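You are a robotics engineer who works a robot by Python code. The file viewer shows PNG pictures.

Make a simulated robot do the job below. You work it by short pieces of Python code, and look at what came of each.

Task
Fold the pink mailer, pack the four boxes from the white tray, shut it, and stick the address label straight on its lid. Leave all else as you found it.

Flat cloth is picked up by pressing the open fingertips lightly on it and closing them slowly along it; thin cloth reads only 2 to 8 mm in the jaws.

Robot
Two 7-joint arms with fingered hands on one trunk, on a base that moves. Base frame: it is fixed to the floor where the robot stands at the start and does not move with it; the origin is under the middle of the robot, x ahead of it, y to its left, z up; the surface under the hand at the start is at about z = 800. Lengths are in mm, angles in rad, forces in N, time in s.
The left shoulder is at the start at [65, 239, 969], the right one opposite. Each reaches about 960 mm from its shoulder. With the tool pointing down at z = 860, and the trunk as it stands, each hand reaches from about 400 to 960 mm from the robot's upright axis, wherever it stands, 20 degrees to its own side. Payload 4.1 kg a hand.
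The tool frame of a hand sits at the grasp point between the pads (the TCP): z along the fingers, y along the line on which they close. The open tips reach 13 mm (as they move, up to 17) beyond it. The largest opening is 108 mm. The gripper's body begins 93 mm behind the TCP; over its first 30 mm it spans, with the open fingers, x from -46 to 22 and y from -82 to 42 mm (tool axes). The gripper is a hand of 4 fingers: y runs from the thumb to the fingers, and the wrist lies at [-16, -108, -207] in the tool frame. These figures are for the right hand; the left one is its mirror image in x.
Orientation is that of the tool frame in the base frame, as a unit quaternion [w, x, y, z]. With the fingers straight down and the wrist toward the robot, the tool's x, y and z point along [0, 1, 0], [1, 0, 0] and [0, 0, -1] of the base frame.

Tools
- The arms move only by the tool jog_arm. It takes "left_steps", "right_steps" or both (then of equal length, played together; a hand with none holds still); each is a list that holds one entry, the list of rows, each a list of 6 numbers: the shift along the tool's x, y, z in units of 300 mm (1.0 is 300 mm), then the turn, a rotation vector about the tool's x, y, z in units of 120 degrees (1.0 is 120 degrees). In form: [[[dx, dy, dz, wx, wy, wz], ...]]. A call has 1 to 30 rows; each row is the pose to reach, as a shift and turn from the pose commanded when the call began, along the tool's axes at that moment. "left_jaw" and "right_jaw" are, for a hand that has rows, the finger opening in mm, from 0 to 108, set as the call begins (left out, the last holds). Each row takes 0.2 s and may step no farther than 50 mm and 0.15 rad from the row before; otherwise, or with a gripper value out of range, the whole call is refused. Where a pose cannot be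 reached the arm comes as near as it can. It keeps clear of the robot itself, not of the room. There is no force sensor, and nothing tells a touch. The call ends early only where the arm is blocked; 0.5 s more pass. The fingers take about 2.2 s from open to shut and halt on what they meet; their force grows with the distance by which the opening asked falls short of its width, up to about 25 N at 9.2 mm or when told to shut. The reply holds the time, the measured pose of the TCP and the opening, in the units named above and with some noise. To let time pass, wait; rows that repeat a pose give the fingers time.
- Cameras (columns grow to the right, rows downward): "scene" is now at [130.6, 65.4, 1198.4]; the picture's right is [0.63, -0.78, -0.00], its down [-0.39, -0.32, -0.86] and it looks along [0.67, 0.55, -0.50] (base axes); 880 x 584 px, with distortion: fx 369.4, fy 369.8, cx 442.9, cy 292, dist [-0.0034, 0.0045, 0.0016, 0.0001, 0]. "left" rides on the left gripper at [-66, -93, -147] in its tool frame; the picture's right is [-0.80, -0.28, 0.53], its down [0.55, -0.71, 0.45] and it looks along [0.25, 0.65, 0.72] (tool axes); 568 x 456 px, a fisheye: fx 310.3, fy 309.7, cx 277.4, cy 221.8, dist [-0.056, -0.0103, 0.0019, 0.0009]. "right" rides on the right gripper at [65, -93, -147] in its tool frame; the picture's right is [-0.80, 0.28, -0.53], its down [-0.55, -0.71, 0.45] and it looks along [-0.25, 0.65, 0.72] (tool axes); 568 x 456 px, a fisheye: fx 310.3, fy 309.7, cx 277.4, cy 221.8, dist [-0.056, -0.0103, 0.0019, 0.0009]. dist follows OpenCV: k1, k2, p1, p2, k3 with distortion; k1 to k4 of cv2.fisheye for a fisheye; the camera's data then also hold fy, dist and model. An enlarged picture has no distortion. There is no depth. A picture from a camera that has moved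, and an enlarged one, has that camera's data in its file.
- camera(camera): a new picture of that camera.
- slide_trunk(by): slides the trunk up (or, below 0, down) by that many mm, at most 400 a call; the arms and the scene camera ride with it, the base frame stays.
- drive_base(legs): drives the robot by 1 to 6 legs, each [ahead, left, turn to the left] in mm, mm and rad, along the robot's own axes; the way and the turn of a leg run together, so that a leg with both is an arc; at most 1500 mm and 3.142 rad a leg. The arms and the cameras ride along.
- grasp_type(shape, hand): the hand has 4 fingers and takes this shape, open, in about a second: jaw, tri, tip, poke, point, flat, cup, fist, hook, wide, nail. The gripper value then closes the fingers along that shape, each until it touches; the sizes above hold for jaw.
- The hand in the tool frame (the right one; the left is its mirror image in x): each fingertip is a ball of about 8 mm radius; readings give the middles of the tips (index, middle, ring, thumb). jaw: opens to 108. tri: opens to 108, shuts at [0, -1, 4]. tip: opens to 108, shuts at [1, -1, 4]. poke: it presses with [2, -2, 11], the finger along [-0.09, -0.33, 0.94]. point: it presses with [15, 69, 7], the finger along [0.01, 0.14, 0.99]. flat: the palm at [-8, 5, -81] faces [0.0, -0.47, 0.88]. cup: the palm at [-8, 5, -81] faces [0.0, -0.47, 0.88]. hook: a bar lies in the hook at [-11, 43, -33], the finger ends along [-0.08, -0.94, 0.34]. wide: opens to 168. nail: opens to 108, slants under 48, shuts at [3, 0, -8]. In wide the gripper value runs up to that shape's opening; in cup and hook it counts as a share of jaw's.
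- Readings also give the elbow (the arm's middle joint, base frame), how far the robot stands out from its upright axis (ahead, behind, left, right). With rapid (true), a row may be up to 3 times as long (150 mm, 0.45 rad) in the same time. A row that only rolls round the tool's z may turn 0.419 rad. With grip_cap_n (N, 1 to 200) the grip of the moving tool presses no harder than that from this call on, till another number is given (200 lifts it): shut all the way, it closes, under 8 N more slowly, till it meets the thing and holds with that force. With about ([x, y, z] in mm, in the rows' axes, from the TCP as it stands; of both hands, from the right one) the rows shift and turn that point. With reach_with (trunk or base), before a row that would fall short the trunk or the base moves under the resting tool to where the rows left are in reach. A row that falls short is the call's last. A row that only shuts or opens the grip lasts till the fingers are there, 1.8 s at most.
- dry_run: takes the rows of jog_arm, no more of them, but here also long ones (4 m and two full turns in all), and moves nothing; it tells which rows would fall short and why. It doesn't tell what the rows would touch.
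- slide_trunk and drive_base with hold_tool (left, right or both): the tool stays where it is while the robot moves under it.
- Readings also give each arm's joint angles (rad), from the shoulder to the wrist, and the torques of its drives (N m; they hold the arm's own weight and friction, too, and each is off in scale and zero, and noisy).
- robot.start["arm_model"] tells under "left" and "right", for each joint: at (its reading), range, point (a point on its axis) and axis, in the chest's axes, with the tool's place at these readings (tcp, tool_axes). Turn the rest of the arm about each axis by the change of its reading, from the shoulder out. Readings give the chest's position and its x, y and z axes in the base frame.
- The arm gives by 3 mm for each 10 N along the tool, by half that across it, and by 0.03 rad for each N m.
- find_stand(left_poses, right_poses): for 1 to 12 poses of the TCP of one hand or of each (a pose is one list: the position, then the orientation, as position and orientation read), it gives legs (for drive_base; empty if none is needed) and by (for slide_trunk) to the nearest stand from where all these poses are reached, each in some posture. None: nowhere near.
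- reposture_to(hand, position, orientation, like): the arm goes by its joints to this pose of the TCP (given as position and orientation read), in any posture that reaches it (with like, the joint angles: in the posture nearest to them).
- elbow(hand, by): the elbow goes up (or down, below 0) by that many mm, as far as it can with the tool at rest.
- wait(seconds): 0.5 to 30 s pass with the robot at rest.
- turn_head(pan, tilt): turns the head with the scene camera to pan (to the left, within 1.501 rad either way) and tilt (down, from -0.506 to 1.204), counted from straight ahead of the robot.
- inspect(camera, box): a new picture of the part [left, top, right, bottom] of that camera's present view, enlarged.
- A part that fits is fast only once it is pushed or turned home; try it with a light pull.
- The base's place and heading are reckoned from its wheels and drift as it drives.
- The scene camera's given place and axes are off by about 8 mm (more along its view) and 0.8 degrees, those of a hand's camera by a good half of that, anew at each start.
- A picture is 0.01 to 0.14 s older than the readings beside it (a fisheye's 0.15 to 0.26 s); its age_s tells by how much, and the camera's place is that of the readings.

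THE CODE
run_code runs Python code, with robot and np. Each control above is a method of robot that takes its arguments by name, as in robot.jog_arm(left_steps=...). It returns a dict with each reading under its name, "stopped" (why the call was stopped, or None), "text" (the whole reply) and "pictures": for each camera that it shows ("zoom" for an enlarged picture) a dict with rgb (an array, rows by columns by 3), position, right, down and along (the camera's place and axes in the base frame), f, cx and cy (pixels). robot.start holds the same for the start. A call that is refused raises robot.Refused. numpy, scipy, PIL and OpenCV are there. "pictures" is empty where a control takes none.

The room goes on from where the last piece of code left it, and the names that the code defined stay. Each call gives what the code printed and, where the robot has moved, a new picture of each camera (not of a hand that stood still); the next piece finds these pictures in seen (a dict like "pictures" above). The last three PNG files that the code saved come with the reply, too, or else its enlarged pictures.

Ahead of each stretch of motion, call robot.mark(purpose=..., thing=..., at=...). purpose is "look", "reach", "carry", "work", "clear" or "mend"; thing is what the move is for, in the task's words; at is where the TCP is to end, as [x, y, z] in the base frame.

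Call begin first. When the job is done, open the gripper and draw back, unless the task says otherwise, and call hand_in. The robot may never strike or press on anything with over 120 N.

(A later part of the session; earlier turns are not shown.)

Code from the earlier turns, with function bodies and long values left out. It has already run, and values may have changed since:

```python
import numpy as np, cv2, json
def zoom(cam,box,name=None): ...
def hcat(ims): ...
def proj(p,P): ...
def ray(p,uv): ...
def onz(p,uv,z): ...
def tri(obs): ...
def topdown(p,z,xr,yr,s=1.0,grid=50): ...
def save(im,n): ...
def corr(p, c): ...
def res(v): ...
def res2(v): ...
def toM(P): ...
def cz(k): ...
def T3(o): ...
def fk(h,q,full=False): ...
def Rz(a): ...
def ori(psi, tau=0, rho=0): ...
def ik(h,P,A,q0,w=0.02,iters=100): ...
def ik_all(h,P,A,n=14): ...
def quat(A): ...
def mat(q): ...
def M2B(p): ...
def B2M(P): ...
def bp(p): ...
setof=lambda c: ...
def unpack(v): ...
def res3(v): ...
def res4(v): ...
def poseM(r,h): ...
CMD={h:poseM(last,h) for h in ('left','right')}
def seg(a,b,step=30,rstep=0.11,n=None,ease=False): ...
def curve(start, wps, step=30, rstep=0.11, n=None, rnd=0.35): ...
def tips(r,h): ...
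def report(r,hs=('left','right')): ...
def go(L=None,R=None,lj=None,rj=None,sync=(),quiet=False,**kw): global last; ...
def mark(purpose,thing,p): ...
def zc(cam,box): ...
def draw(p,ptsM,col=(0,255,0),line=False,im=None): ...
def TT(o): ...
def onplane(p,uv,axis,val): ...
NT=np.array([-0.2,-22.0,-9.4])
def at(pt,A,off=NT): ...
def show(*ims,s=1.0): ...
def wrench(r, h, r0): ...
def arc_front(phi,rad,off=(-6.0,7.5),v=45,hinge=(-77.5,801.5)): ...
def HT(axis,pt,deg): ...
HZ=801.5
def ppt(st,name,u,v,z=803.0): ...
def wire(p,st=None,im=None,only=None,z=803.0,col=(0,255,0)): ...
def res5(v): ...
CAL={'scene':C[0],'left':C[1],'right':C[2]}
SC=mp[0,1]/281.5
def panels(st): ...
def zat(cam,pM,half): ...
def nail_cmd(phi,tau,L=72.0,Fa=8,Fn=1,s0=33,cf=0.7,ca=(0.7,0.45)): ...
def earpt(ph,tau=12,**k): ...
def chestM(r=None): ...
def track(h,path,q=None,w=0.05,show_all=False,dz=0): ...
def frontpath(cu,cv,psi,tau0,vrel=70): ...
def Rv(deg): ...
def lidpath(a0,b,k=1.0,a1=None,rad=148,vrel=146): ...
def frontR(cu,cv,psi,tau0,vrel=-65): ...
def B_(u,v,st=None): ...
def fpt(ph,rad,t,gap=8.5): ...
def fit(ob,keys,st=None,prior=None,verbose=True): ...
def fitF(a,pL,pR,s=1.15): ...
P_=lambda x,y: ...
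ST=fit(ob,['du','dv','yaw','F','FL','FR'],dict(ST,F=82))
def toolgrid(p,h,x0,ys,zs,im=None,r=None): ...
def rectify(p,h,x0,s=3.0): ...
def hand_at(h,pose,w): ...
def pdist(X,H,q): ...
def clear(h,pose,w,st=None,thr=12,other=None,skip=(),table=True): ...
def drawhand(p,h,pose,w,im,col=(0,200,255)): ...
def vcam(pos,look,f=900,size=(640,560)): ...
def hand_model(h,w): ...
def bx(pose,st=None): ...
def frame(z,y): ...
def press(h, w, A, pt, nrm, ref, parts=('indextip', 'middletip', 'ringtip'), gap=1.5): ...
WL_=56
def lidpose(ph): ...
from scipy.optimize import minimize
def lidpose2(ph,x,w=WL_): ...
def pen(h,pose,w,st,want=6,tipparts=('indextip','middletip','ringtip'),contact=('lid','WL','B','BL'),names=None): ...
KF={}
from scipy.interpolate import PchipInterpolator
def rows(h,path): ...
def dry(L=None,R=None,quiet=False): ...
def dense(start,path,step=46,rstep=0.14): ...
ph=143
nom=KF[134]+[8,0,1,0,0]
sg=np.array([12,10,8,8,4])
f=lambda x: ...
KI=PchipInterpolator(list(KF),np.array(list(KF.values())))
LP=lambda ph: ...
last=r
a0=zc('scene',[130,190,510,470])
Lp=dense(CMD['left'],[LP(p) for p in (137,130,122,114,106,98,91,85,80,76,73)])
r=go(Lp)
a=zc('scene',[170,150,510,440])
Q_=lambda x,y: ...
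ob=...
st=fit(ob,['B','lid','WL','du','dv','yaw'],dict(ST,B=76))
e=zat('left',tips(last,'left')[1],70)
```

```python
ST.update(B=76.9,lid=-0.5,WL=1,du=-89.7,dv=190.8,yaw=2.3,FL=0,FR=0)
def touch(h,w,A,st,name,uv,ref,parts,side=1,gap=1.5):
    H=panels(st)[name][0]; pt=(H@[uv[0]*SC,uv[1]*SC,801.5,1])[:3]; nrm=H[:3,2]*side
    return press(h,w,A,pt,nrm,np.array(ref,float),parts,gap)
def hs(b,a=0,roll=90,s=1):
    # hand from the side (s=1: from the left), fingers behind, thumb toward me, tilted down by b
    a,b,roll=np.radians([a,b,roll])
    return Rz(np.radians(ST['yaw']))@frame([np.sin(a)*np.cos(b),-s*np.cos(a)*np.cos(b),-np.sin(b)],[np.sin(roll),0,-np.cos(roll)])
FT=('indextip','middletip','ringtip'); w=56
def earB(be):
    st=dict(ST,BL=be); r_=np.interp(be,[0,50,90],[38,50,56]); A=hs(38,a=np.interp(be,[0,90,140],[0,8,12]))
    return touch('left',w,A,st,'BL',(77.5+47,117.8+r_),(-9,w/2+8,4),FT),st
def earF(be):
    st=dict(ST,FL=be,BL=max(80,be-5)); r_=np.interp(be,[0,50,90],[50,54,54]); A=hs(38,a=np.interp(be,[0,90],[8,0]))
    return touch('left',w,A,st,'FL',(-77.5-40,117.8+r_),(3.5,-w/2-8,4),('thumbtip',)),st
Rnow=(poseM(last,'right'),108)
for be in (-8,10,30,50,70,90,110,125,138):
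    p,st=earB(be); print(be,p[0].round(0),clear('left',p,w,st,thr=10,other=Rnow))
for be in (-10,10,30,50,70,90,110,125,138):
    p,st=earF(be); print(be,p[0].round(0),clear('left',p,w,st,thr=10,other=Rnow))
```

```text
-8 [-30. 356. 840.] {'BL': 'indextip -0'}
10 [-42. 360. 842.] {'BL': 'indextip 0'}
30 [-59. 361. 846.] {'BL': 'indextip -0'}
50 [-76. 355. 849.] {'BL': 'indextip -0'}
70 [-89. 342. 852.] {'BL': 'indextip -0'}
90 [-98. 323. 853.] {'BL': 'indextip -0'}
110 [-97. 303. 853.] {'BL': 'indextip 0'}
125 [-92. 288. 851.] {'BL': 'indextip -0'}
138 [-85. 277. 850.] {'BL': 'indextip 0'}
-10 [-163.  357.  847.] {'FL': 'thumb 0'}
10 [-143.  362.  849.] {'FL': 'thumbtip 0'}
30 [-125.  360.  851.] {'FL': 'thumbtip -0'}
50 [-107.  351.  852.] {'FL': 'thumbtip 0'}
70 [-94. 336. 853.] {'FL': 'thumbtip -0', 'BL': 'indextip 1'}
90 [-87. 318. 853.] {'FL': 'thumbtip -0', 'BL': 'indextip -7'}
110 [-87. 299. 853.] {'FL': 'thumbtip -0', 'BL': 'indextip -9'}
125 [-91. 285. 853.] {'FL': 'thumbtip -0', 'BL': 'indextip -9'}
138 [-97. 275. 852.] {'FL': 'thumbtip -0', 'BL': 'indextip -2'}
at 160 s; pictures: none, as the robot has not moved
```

```python
pb0,_=earB(-14)
Lp=curve(CMD['left'],[((2,345,925),hs(24,roll=68)),(pb0[0]+[6,4,22],hs(36,roll=86)),pb0],step=22)
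for p in Lp: print(p[0].round(0),clear('left',p,w,ST,thr=6))
Lp=dense(CMD['left'],Lp+[earB(be)[0] for be in (0,15,32,50,68,86,103,118,130,137)])
if dry(Lp):
    mark('work','pink mailer back left ear',Lp[-1][0])
    r=go(Lp)
    a=zc('scene',[200,230,440,400]); c=zat('right',bx(((30,100,850),np.eye(3)))[0],90); st=dict(ST,BL=135); show(wire(a,st,z=803),wire(c,st,z=803),s=1.15)
```

```text
[  9. 315. 941.] {}
[  7. 324. 936.] {}
[  4. 335. 930.] {}
[  0. 345. 920.] {}
[ -6. 350. 902.] {}
[-12. 353. 884.] {}
[-18. 357. 867.] {}
[-23. 356. 851.] {}
[-26. 354. 839.] {}
every row is in reach
time: 163.8 | left joints allow a turn about the tool's z of: [0.175, -0.349] | stopped: None
  left pos [-83.2 276.4 849.8] err [ 2.  -1.9  0.1] [-0.1 -0.2  0. ] w 55.2 q [ 0.56  1.43 -1.25  2.13  2.44  0.33 -0.16] tq [16.11, 16.68, 11.34, 3.26, -0.53, 0.49, 0.14]
     tips tool [[-8.1, 35.0, 3.6], [10.3, 36.6, 5.0], [27.0, 36.9, 0.4], [3.5, -36.0, 4.0]] idx [-48.  274.4 857.5] thumb [-117.8  269.5  840.9]
at 164 s; pictures: scene, left, v046.png
```

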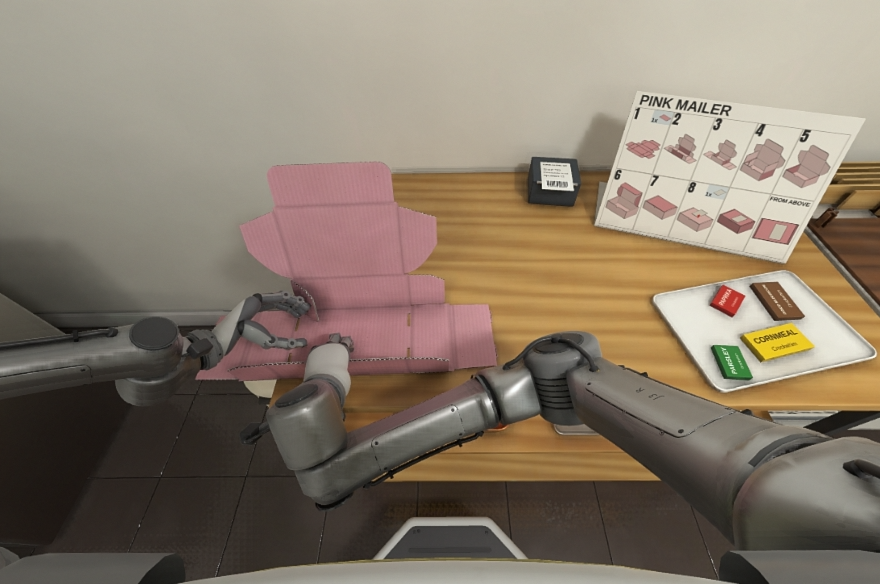

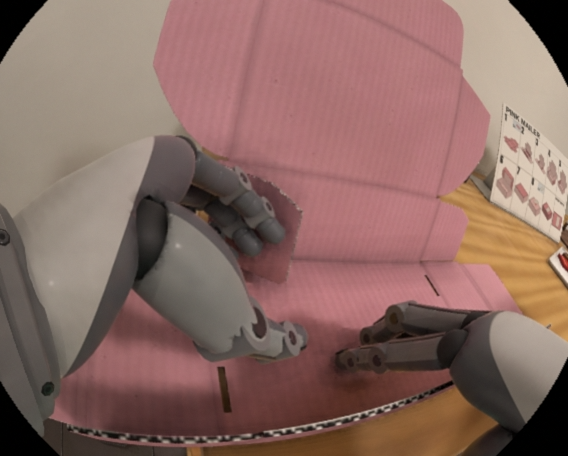

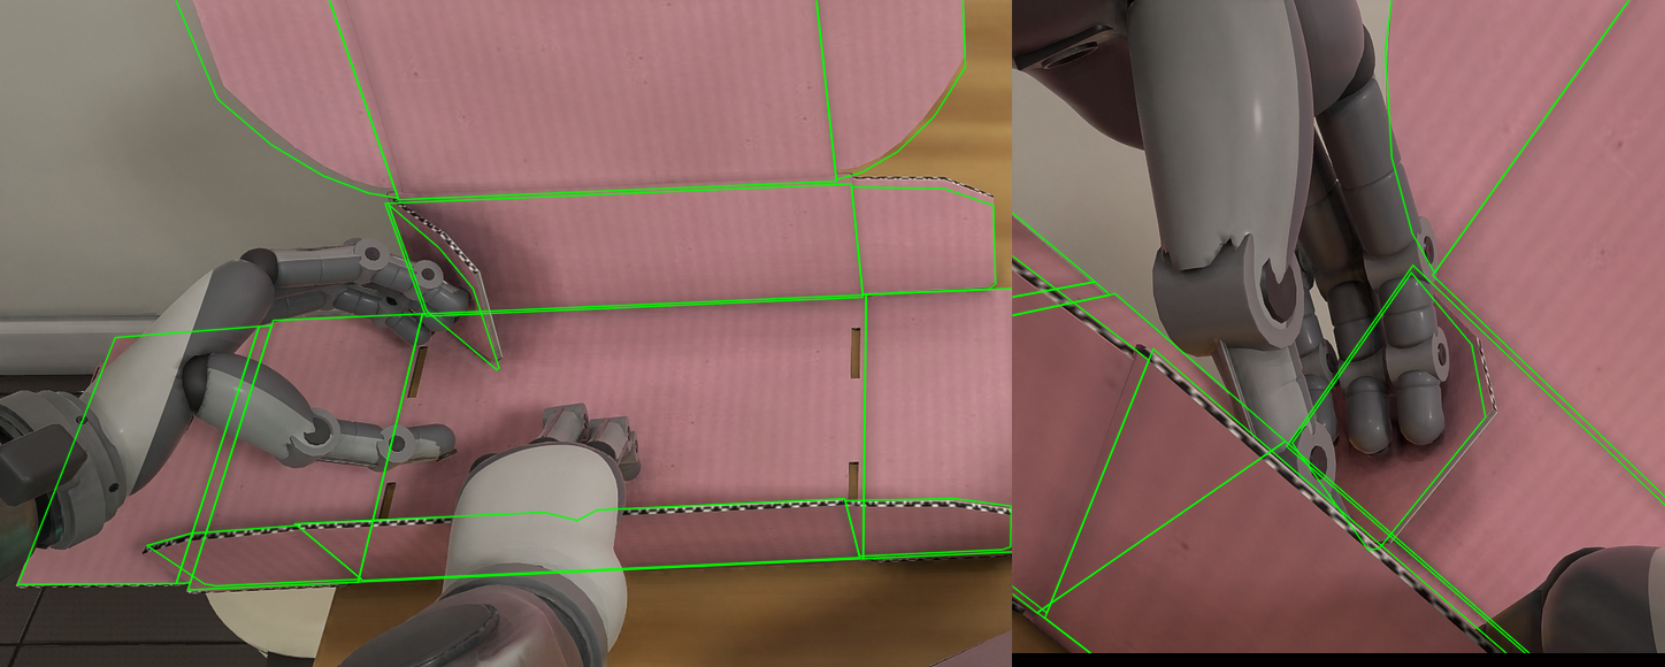

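```python
robot.wait(seconds=5)
pf0,_=earF(-16); A_=pf0[1]
Lp=curve(CMD['left'],[((-92,375,852),hs(38,a=10)),((-125,412,850),A_),((-172,408,848),A_),pf0],step=26)
for p in Lp: print(p[0].round(0),clear('left',p,w,dict(ST,BL=80),thr=6))
if dry(Lp+[earF(be)[0] for be in (0,50,90,135)]):
    mark('reach','pink mailer front left ear',Lp[-1][0])
    r=go(Lp)
    a=zc('scene',[200,230,440,400]); c=zat('left',bx(((20,130,850),np.eye(3)))[0],120); st=dict(ST,BL=80); show(wire(a,st,z=803),wire(c,st,z=803),s=1.15)
```

```text
[-86. 292. 850.] {'BL': 'middle -9'}
[-87. 309. 850.] {'BL': 'middletip -9'}
[-89. 329. 851.] {'BL': 'indextip -2'}
[-90. 351. 851.] {}
[-94. 373. 852.] {}
[-108.  393.  851.] {}
[-126.  408.  850.] {}
[-148.  410.  849.] {}
[-168.  403.  848.] {}
[-171.  384.  847.] {}
[-171.  367.  847.] {}
[-170.  353.  846.] {}
every row is in reach
time: 172.1 | left joints allow a turn about the tool's z of: [0.0, 0.0] | stopped: None
  left pos [-167.1  352.8  845.5] err [ 2.9 -0.6 -0.6] [-0.1 -0.  -0.1] w 55.9 q [-0.31  1.41 -0.42  2.17  1.78  0.01  0.29] tq [6.03, 17.74, 11.95, 3.38, -0.78, 0.82, 0.07]
     tips tool [[-8.3, 35.8, 4.4], [10.3, 36.6, 5.0], [27.0, 36.9, 0.4], [3.5, -36.0, 4.0]] idx [-130.9  348.8  851.8] thumb [-202.3  347.4  837.8]
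at 172 s; pictures: scene, left, v047.png
```

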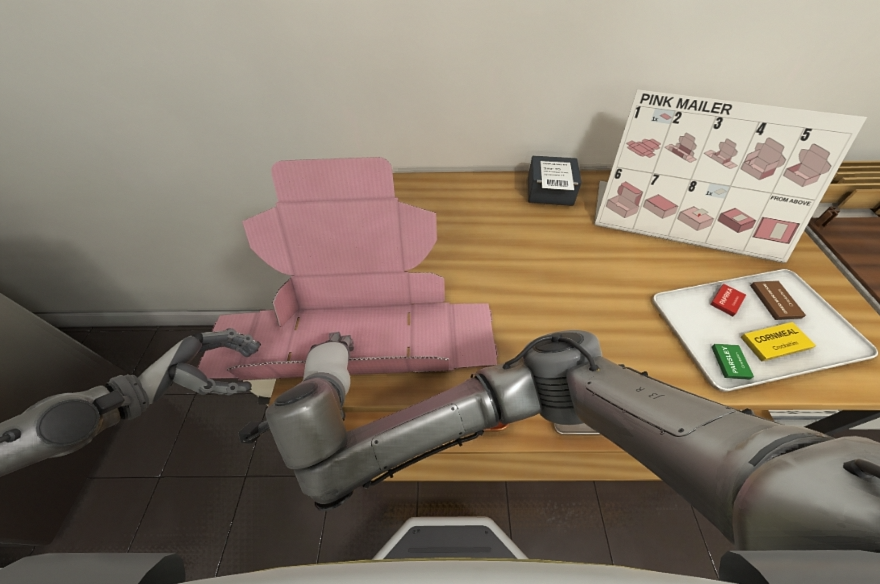

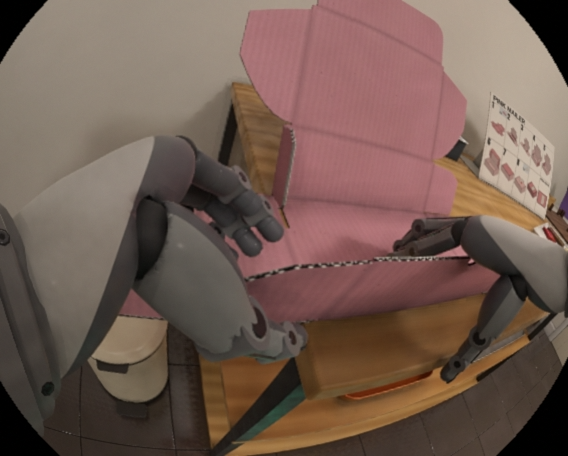

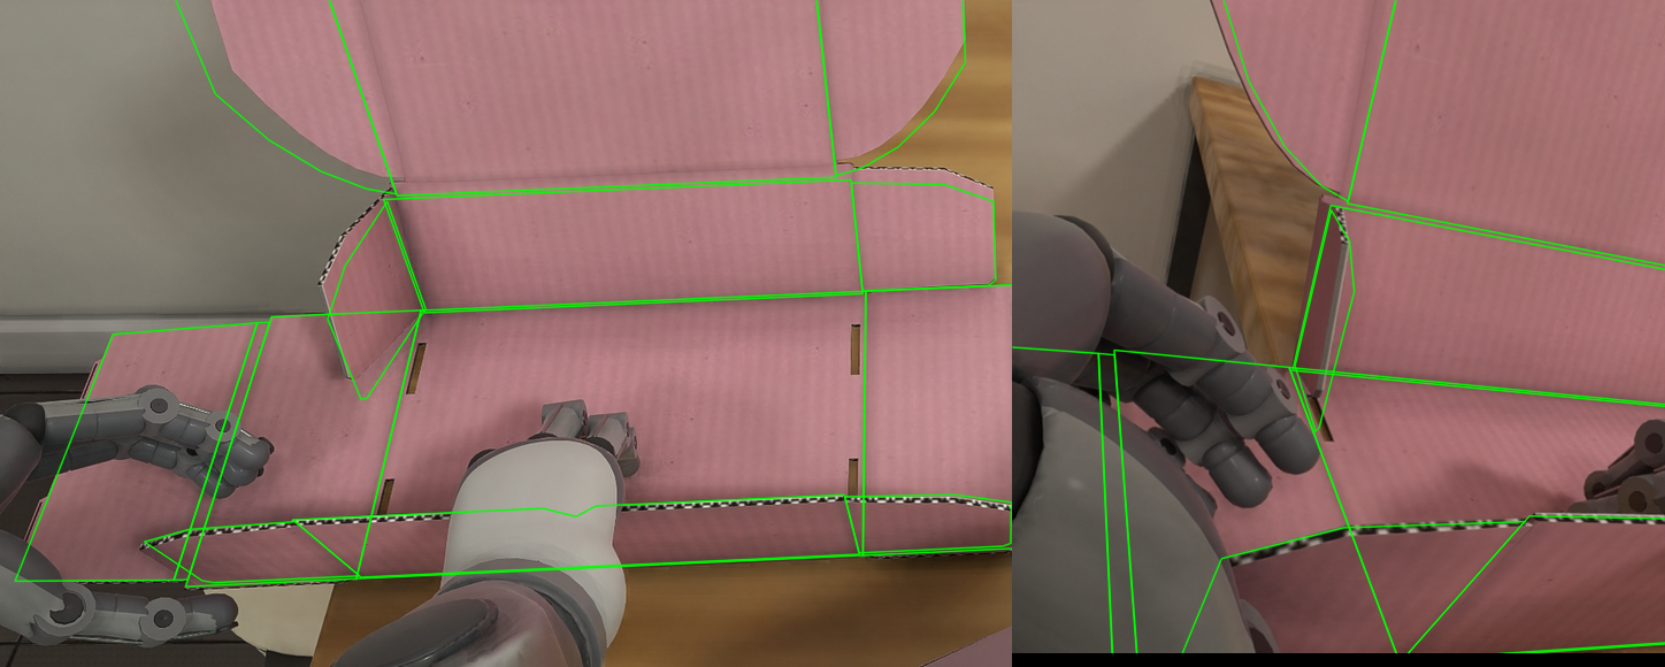

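```python
ob=[(a,'BR',(136.4,-189.8,802),P_(993,187)),(a,'BR',(148.6,-164.8,802),P_(944,169)),(a,'B',(154,-117.8,802),P_(852,164)),(a,'BL',(136.4,189.8,801.5),P_(321,284)),(a,'BL',(148.6,164.8,801.5),P_(343,235)),(a,'BL',(83,189.8,801.5),P_(348,376)),(a,'FL',(-136.4,189.8,801.5),P_(143,547)),(a,'F',(-154.3,-117.8,801.5),P_(846,501))]
ST=fit(ob,['B','BL','F'],dict(ST,B=70,BL=78))
print(last['text'])
```

```text
{'B': 66.3, 'BL': 78.6, 'F': 82.1} rms mm 0.43
time: 172.1
left_position: [232.5, 739.8, 845.5]
left_orientation: [0.398, 0.449, 0.778, -0.186]
left_gripper_width: 55.9
left_shape: jaw
left_fingertips: [[-8.3, 35.8, 4.4], [10.3, 36.6, 5.0], [27.0, 36.9, 0.4], [3.5, -36.0, 4.0]]
left_joint angles: [-0.307, 1.408, -0.421, 2.173, 1.778, 0.009, 0.291]
left_joint torques: [6.03, 17.74, 11.95, 3.38, -0.78, 0.82, 0.07]
left_elbow: [-232.6, 812.7, 1159.8]
right_position: [281.3, 599.3, 805.7]
right_orientation: [0.039, 0.476, 0.876, 0.066]
right_gripper_width: 105.0
right_shape: jaw
right_fingertips: [[9.5, 62.6, 3.8], [-10.4, 61.7, 3.6], [-28.5, 61.4, 1.0], [-7.4, -61.6, 2.6]]
right_joint angles: [0.833, -0.03, -1.632, 1.744, -0.005, -1.766, 1.752]
right_joint torques: [8.06, -2.99, 4.21, 3.54, 1.11, 0.38, 0.0]
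right_elbow: [372.2, 235.7, 970.8]
left joints allow a turn about the tool's z of: [0.0, 0.0]
trunk travel left (down, up): [-743.0, 197.0]
robot x, y, heading: [-9.7, 233.6, 0.433]
stands out: [493.0, 289.0, 695.0, 310.0]
chest position: [-7.7, 241.6, 1235.8]
chest axes: [[0.908, 0.4191, -0.0011], [-0.4191, 0.908, -0.0021], [0.0001, 0.0024, 1.0]]
head pan, tilt: [0.0, 0.901]
at 172 s; pictures: none, as the robot has not moved
```

```python
def earF(be):
    st=dict(ST,FL=be); r_=np.interp(be,[0,50,90],[50,55,57]); A=hs(38,a=np.interp(be,[0,50,135],[8,0,-22]))
    return touch('left',w,A,st,'FL',(-77.5-np.interp(be,[0,100],[38,30]),117.8+r_),(3.5,-w/2-8,4),('thumbtip',)),st
bes=(0,15,32,50,68,86,103,118,130,137)
for be in bes:
    p,st=earF(be); print(be,p[0].round(0),clear('left',p,w,st,thr=8,other=Rnow))
Lp=dense(CMD['left'],[earF(be)[0] for be in bes])
if dry(Lp):
    mark('work','pink mailer front left ear',Lp[-1][0])
    r=go(Lp)
    a=zc('scene',[200,230,440,400]); c=zat('left',bx(((0,110,840),np.eye(3)))[0],130); st=dict(ST,FL=135); show(wire(a,st,z=803),wire(c,st,z=803),s=1.15)
```

```text
0 [-153.  360.  846.] {'FL': 'thumbtip -0'}
15 [-139.  362.  846.] {'FL': 'thumbtip -0'}
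32 [-122.  359.  846.] {'FL': 'thumbtip -0'}
50 [-106.  351.  846.] {'FL': 'thumbtip -0'}
68 [-93. 336. 845.] {'FL': 'thumbtip -0', 'BL': 'indextip -3'}
86 [-85. 318. 843.] {'FL': 'thumbtip -0', 'BL': 'index -10', 'oL': 'ringtip 8'}
103 [-83. 300. 840.] {'base': 'ringtip 4', 'FL': 'thumbtip -0', 'BL': 'index -10', 'oL': 'ringtip 4', 'table': 'ringtip 7'}
118 [-85. 283. 839.] {'base': 'ringtip 1', 'FL': 'thumbtip -0', 'BL': 'middle -11', 'table': 'ringtip 4'}
130 [-90. 271. 837.] {'base': 'ringtip -1', 'FL': 'thumbtip 0', 'BL': 'middle -11', 'table': 'ringtip 2'}
137 [-94. 265. 836.] {'base': 'ringtip -2', 'FL': 'thumbtip 0', 'BL': 'ring -11', 'table': 'ringtip 1'}
every row is in reach
time: 174.6 | left joints allow a turn about the tool's z of: [3.142, -3.316] | stopped: None
  left pos [-91.8 264.3 837.6] err [ 2.3 -0.6  1.5] [ 0.1 -0.5  0.1] w 54.6 q [ 0.21  1.18 -0.61  1.99  1.65 -0.6   0.52] tq [11.95, 15.21, 10.5, 4.67, -0.37, 0.25, 0.25]
     tips tool [[-8.3, 35.8, 4.4], [9.7, 34.7, 4.2], [26.5, 34.7, 0.1], [2.8, -35.5, 3.4]] idx [-58.2 249.  834.7] thumb [-127.   270.1  839.8]
at 175 s; pictures: scene, left, v048.png
```

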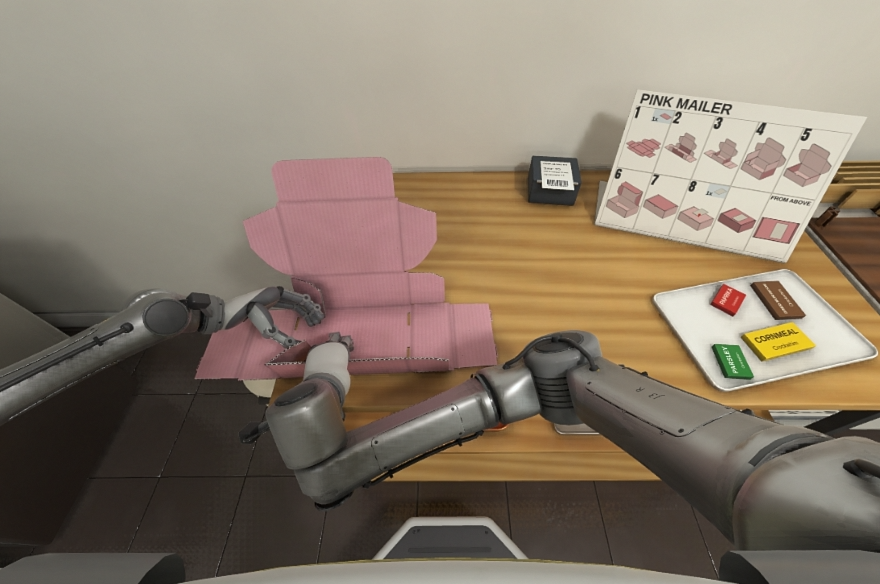

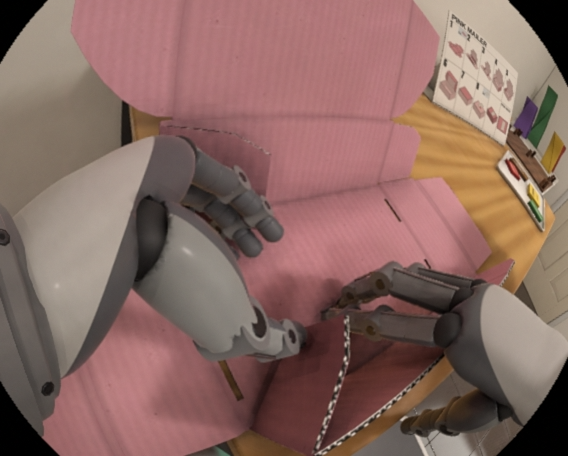

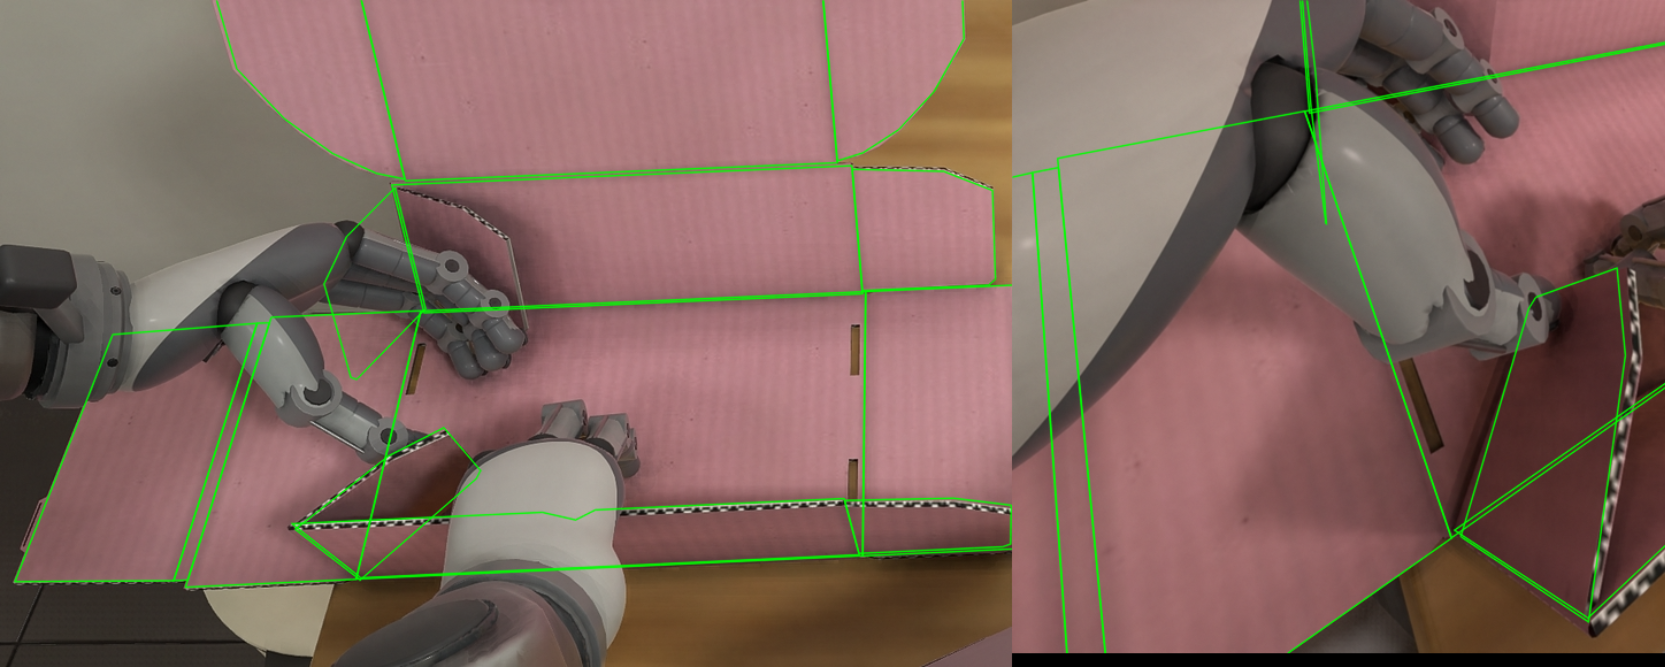

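```python
mark('work','pink mailer (left ears)',np.array([-92,264,838.]))
last=robot.wait(seconds=5)
print(last['text'][:1500])
print(ST)
import inspect as _i
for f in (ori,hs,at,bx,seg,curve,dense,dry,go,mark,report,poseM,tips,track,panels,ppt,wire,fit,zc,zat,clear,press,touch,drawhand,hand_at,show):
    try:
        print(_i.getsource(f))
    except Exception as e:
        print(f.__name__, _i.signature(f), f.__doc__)
```

```text
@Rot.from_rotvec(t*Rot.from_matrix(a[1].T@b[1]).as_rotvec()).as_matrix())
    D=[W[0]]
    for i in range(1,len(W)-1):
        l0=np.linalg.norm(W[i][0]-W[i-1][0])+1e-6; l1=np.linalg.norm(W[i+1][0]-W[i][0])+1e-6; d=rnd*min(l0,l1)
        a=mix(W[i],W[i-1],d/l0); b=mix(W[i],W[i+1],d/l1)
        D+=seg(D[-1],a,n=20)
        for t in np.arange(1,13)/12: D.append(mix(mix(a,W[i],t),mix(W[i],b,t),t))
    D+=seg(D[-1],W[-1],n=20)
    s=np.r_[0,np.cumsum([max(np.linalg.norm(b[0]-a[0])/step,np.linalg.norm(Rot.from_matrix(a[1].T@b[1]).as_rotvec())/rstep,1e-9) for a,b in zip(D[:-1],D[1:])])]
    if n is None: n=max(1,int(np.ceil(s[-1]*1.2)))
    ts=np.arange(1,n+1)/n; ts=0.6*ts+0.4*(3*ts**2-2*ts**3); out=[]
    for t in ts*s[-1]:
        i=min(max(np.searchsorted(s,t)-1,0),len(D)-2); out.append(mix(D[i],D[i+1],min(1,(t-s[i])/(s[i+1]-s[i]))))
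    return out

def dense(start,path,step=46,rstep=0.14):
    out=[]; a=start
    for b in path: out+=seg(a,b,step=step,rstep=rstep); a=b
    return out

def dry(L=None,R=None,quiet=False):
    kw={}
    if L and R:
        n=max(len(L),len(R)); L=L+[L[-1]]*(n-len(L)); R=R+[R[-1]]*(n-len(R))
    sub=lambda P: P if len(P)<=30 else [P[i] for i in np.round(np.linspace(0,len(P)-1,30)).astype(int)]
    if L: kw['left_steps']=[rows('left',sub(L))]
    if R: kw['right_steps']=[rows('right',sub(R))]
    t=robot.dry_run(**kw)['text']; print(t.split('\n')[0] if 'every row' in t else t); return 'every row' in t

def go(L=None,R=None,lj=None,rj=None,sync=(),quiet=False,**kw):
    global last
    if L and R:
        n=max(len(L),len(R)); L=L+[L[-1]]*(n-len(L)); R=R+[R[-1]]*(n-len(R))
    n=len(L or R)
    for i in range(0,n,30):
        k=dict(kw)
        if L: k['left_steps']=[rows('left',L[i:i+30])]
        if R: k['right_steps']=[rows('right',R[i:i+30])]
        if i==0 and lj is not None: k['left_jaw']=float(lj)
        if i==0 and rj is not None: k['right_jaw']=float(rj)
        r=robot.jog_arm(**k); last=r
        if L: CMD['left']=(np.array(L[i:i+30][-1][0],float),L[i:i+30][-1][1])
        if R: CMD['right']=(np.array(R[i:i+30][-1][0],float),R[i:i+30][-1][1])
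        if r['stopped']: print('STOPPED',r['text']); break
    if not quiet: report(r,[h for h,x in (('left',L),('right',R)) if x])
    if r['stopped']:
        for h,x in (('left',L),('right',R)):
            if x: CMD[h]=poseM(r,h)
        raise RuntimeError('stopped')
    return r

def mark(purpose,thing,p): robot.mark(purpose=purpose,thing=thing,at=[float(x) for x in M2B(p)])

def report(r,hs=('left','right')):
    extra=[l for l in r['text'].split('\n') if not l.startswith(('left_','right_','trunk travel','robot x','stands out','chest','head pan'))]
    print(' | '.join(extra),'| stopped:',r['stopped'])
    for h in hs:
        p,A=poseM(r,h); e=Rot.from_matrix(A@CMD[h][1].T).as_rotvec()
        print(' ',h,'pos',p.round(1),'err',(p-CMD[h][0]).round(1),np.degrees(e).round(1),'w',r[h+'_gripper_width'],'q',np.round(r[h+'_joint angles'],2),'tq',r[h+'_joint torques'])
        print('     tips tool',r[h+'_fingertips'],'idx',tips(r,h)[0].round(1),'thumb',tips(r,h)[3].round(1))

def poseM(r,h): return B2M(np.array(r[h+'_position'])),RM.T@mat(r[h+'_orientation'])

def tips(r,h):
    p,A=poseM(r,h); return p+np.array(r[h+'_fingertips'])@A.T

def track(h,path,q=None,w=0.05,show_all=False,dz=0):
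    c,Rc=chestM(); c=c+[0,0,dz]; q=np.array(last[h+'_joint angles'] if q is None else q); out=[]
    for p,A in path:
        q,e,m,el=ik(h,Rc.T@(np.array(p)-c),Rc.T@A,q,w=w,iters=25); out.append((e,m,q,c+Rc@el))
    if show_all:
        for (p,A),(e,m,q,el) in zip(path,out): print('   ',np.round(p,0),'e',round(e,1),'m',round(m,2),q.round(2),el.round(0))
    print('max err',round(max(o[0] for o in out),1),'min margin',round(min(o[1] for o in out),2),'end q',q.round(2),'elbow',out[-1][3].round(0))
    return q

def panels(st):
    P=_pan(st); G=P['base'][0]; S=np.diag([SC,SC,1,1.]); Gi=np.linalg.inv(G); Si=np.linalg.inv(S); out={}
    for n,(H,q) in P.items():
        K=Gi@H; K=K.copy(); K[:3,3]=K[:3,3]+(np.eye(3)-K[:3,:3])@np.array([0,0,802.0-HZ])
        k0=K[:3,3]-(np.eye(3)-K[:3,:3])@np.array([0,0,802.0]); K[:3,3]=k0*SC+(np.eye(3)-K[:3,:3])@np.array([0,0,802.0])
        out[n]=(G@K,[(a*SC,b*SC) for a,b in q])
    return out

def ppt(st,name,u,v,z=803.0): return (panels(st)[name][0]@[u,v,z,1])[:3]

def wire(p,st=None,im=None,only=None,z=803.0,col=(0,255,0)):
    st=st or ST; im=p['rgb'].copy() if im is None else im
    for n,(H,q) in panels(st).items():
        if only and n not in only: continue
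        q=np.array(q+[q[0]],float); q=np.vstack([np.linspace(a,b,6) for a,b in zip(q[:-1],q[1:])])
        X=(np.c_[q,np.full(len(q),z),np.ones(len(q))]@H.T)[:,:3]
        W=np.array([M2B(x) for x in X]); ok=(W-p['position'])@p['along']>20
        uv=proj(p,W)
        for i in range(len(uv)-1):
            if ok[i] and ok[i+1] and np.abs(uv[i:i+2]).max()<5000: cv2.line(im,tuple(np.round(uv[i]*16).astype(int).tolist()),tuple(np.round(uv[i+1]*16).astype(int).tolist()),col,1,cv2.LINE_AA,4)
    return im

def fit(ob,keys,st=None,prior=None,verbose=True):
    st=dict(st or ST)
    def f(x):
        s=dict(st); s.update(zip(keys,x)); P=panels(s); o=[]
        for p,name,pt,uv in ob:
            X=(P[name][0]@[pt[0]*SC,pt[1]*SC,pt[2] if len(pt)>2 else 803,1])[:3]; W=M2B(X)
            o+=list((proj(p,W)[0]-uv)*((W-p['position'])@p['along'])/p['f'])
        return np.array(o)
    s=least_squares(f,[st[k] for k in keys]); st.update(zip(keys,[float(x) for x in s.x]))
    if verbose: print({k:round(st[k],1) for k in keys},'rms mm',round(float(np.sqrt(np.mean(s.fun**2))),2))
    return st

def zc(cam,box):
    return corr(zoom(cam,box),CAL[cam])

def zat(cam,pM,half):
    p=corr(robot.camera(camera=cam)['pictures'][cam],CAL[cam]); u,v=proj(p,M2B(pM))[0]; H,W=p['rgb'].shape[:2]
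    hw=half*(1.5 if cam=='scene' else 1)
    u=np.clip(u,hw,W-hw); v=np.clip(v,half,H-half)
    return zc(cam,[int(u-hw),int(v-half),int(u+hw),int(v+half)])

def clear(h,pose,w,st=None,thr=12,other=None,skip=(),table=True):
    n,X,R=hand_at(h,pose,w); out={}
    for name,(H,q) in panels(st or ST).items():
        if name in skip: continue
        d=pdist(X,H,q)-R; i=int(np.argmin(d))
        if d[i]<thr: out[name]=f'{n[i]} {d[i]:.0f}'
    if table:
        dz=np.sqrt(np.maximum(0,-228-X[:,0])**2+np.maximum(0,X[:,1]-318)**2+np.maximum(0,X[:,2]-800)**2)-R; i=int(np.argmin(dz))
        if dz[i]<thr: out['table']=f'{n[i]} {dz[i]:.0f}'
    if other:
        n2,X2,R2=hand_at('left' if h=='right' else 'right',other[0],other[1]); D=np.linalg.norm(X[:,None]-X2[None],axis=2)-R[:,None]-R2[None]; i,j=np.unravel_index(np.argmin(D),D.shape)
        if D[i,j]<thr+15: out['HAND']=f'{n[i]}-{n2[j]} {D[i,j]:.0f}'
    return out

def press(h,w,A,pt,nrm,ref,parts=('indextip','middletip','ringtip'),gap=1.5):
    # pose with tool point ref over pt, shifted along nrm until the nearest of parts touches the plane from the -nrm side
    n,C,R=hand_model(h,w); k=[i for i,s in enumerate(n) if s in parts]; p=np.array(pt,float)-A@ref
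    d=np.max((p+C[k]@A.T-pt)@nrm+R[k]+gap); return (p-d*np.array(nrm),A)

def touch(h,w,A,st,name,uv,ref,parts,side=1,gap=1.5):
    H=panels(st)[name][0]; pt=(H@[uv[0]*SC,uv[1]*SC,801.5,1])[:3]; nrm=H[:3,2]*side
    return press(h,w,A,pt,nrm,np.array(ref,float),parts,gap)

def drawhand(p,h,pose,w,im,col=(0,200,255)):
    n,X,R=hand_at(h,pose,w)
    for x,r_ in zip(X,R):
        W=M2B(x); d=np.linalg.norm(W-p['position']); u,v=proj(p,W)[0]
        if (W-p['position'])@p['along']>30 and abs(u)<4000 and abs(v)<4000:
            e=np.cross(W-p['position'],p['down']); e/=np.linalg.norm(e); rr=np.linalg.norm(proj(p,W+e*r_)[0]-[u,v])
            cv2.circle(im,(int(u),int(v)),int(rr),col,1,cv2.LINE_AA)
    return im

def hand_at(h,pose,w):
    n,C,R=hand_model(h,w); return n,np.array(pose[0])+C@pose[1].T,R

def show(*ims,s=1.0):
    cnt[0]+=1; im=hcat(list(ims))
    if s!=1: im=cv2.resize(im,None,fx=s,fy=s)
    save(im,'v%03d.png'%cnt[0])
at 180 s; pictures: scene
```

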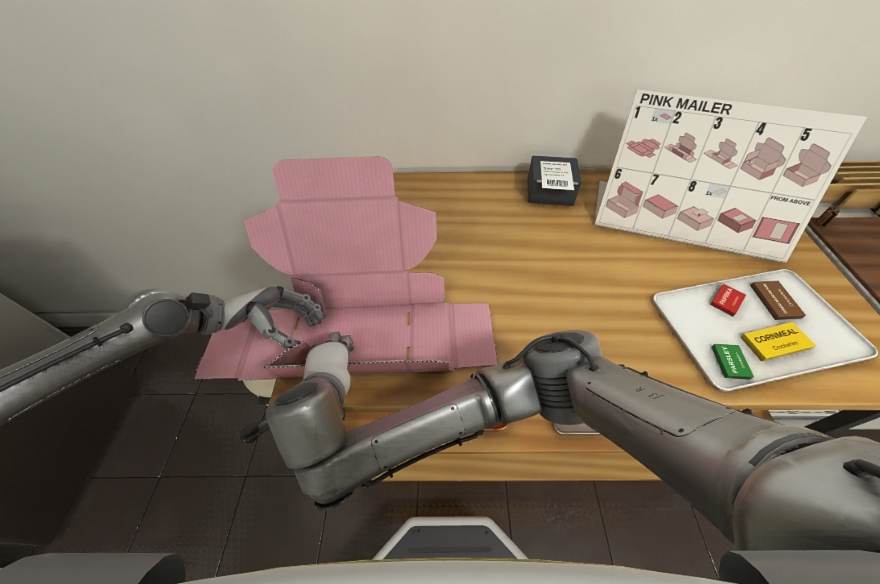

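```python
print(ST)
print(CMD)
z=zat('scene',np.array([-90,200,830.]),110)
show(wire(z))
```

```text
{'du': -89.7, 'dv': 190.8, 'yaw': 2.3, 'dz': 0, 'F': 82.10950553252388, 'B': 66.3448376952334, 'lid': -0.5, 'tuck': 0, 'FL': 0, 'FR': 0, 'BL': 78.57713795424823, 'BR': 0, 'WL': 1, 'WR': 0, 'oL': 0, 'oR': 0, 'sL': 0, 'sR': 0, 'iL': 0, 'iR': 0}
{'left': (array([-94.03869335, 264.89114755, 836.10804086]), array([[-0.02585999,  0.96372687, -0.26563469],
       [ 0.64385751, -0.18721205, -0.74188891],
       [-0.76470829, -0.19021613, -0.61566148]])), 'right': (array([-182.26548844,  203.26031646,  799.49959386]), array([[-1.40670943e-01,  9.82676675e-01,  1.20657524e-01],
       [ 9.90056405e-01,  1.39622403e-01,  1.71434755e-02],
       [-5.08484290e-18,  1.21869343e-01, -9.92546152e-01]]))}
at 180 s; pictures: v049.png
```

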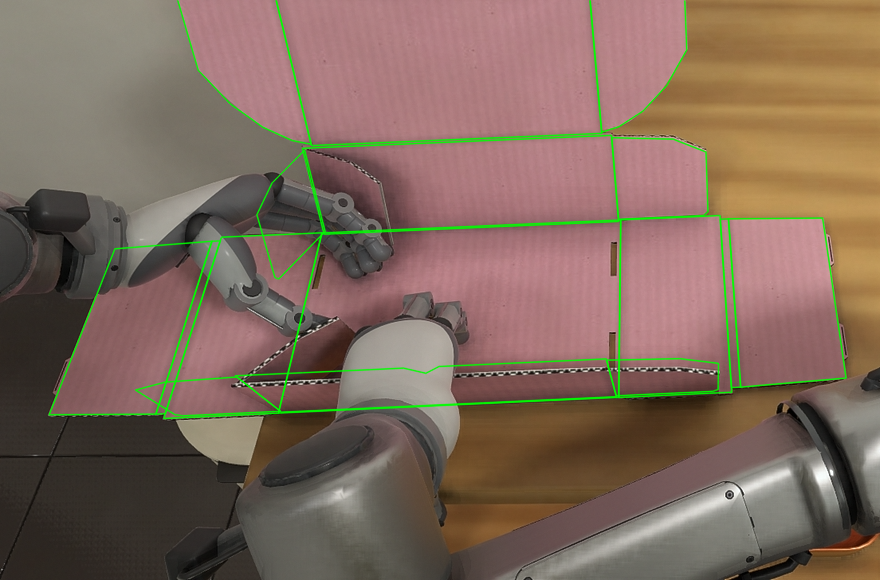

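```python
np.set_printoptions(linewidth=200,suppress=True)
n,C,R=hand_model('left',60)
for a,b,c in zip(n,C,R):
    if not a.startswith(('middle','ring')): print(a,b.round(0),round(c,1))
print(HZ,SC,NT)
print(robot.start['arm_model']['left'].keys() if isinstance(robot.start['arm_model']['left'],dict) else robot.start['arm_model']['left'])
```

```text
index [-12.  28. -85.] 11.0
index [-11.  33. -73.] 10.8
index [-10.  38. -61.] 10.5
index [-10.  43. -49.] 10.2
index [ -9.  48. -37.] 10.0
index [ -9.  48. -37.] 10.0
index [ -9.  48. -24.] 9.5
index [ -9.  47. -12.] 9.0
indextip [ -9.  47. -12.] 9.0
indextip [-9. 42. -4.] 8.2
indextip [-9. 38.  4.] 7.3
thenar [  -2.  -33. -103.] 14.0
thenar [ -2. -36. -92.] 15.5
thenar [ -1. -38. -80.] 17.0
thenar [ -1. -38. -80.] 17.0
thenar [  1. -40. -68.] 15.0
thenar [  2. -42. -57.] 13.0
thumb [  2. -42. -57.] 13.0
thumb [  2. -42. -45.] 12.3
thumb [  3. -42. -33.] 11.7
thumb [  3. -41. -21.] 11.0
thumbtip [  3. -41. -21.] 11.0
thumbtip [  4. -40. -13.] 9.8
thumbtip [  4. -39.  -5.] 8.5
thumbtip [  4. -38.   3.] 7.3
palm [ -8.  22. -94.] 14.0
palm [  -6.    9. -101.] 15.2
palm [  -5.   -4. -108.] 16.4
palm [  -3.  -16. -114.] 17.6
palm [  -2.  -29. -121.] 18.8
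palm [  -0.  -42. -128.] 20.0
palm [ 10.  22. -94.] 14.0
palm [  10.    9. -101.] 15.2
palm [  10.   -4. -108.] 16.4
palm [  10.  -16. -114.] 17.6
palm [  11.  -29. -121.] 18.8
palm [  11.  -42. -128.] 20.0
palm [ 32.  22. -94.] 14.0
palm [  30.    9. -101.] 15.2
palm [  29.   -4. -108.] 16.4
palm [  27.  -16. -114.] 17.6
palm [  26.  -29. -121.] 18.8
palm [  24.  -42. -128.] 20.0
wrist [  14.  -52. -148.] 32.0
wrist [  15.  -64. -163.] 35.0
wrist [  16.  -75. -178.] 38.0
wrist [  16.  -75. -178.] 38.0
wrist [  16.  -92. -192.] 43.0
wrist [  16. -108. -207.] 48.0
cam [ -20.  -70. -150.] 9.0
cam [ -36.  -79. -152.] 9.0
cam [ -52.  -89. -153.] 9.0
cam [ -68.  -98. -155.] 9.0
cam [ -70. -104. -160.] 19.0
801.5 0.9977675540294331 [ -0.2 -22.   -9.4]
dict_keys(['at', 'range', 'point', 'axis', 'slides', 'tcp', 'tool_axes'])
at 180 s; pictures: none, as the robot has not moved
```

```python
st=dict(ST); st.update(F=90,FL=88,BL=88,oL=90,sL=45,iL=45)
def pinF(w,tau,v,psi=0,hz=802.0,uth=-79-7.5):
    # R: thumb tip on the front wall's outside, fingers on the floor (box frame)
    A=ori(psi,tau); g=w/2+8
    th=A@np.array([-2,-g,3]); fi=A@np.array([0,g,4])
    p=np.array([uth-th[0],v,hz-fi[2]]); return (p,A)
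for w,tau in ((35,-23),(45,-20),(50,-15),(60,-15),(60,-20)):
    P=pinF(w,tau,-12,hz=810.5); Q=bx(P)
    print(w,tau,P[0].round(0),'thumb',(P[0]+P[1]@[-2,-w/2-8,3]).round(0),'fing',(P[0]+P[1]@[0,w/2+8,4]).round(0),clear('right',Q,w,st,thr=15))
    track('right',seg(CMD['right'],Q,n=6))
n,X,R=hand_at('right',P,w)
for a,b,c in zip(n,X,R):
    if a.startswith(('th','indextip','middletip','ringtip')): print(a,b.round(0),round(c,1))
```

```text
35 -23 [-62. -12. 824.] thumb [-86. -14. 831.] fing [-40. -12. 810.] {'base': 'indextip 0', 'F': 'thumb -12', 'table': 'indextip 3'}
max err 0.0 min margin 0.22 end q [ 0.98  0.06 -1.33  1.7   0.71 -1.71  1.67] elbow [-200. -179. 1023.]
45 -20 [-57. -12. 825.] thumb [-86. -14. 832.] fing [-30. -12. 810.] {'base': 'indextip 0', 'F': 'thumb -12', 'table': 'indextip 3'}
max err 0.0 min margin 0.22 end q [ 0.94  0.04 -1.32  1.71  0.62 -1.74  1.64] elbow [-211. -177. 1010.]
50 -15 [-54. -12. 823.] thumb [-86. -14. 829.] fing [-23. -12. 810.] {'base': 'indextip 0', 'F': 'thumb -12', 'table': 'indextip 3'}
max err 0.0 min margin 0.21 end q [ 0.84  0.   -1.29  1.71  0.42 -1.79  1.57] elbow [-237. -172.  982.]
60 -15 [-49. -12. 824.] thumb [-86. -14. 831.] fing [-13. -12. 810.] {'base': 'indextip 0', 'F': 'thumb -14', 'table': 'indextip 3'}
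max err 0.0 min margin 0.22 end q [ 0.86  0.01 -1.29  1.7   0.44 -1.78  1.57] elbow [-233. -173.  986.]
60 -20 [-50. -12. 827.] thumb [-86. -14. 837.] fing [-15. -12. 810.] {'base': 'indextip 0', 'F': 'thumb -13', 'table': 'indextip 3'}
max err 0.0 min margin 0.22 end q [ 0.96  0.05 -1.32  1.69  0.64 -1.73  1.64] elbow [-206. -178. 1017.]
indextip [ -2.  -3. 823.] 9.0
indextip [ -9.  -3. 817.] 8.2
indextip [-15.  -3. 810.] 7.3
middletip [  5. -22. 824.] 9.0
middletip [ -5. -22. 817.] 8.2
middletip [-15. -22. 810.] 7.3
ringtip [  5. -40. 828.] 9.0
ringtip [ -5. -40. 821.] 8.2
ringtip [-14. -40. 814.] 7.3
thenar [-46. -10. 935.] 14.0
thenar [-52. -10. 925.] 15.5
thenar [-58. -11. 916.] 17.0
thenar [-58. -11. 916.] 17.0
thenar [-64. -13. 905.] 15.0
thenar [-70. -14. 895.] 13.0
thumb [-70. -14. 895.] 13.0
thumb [-74. -14. 884.] 12.3
thumb [-78. -15. 873.] 11.7
thumb [-81. -15. 861.] 11.0
thumbtip [-81. -15. 861.] 11.0
thumbtip [-83. -16. 853.] 9.8
thumbtip [-85. -16. 845.] 8.5
thumbtip [-86. -16. 837.] 7.3
at 180 s; pictures: none, as the robot has not moved
```

```python
p0=robot.start['pictures']['scene']
p1=corr(robot.camera(camera='scene')['pictures']['scene'],CAL['scene'])
show(p0['rgb'],p1['rgb'])
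z=zc('scene',[0,250,360,490]); show(z['rgb'])
pl=robot.camera(camera='left')['pictures']['left']; show(pl['rgb'])
```

```text
at 180 s; pictures: v050.png, v051.png, v052.png
```

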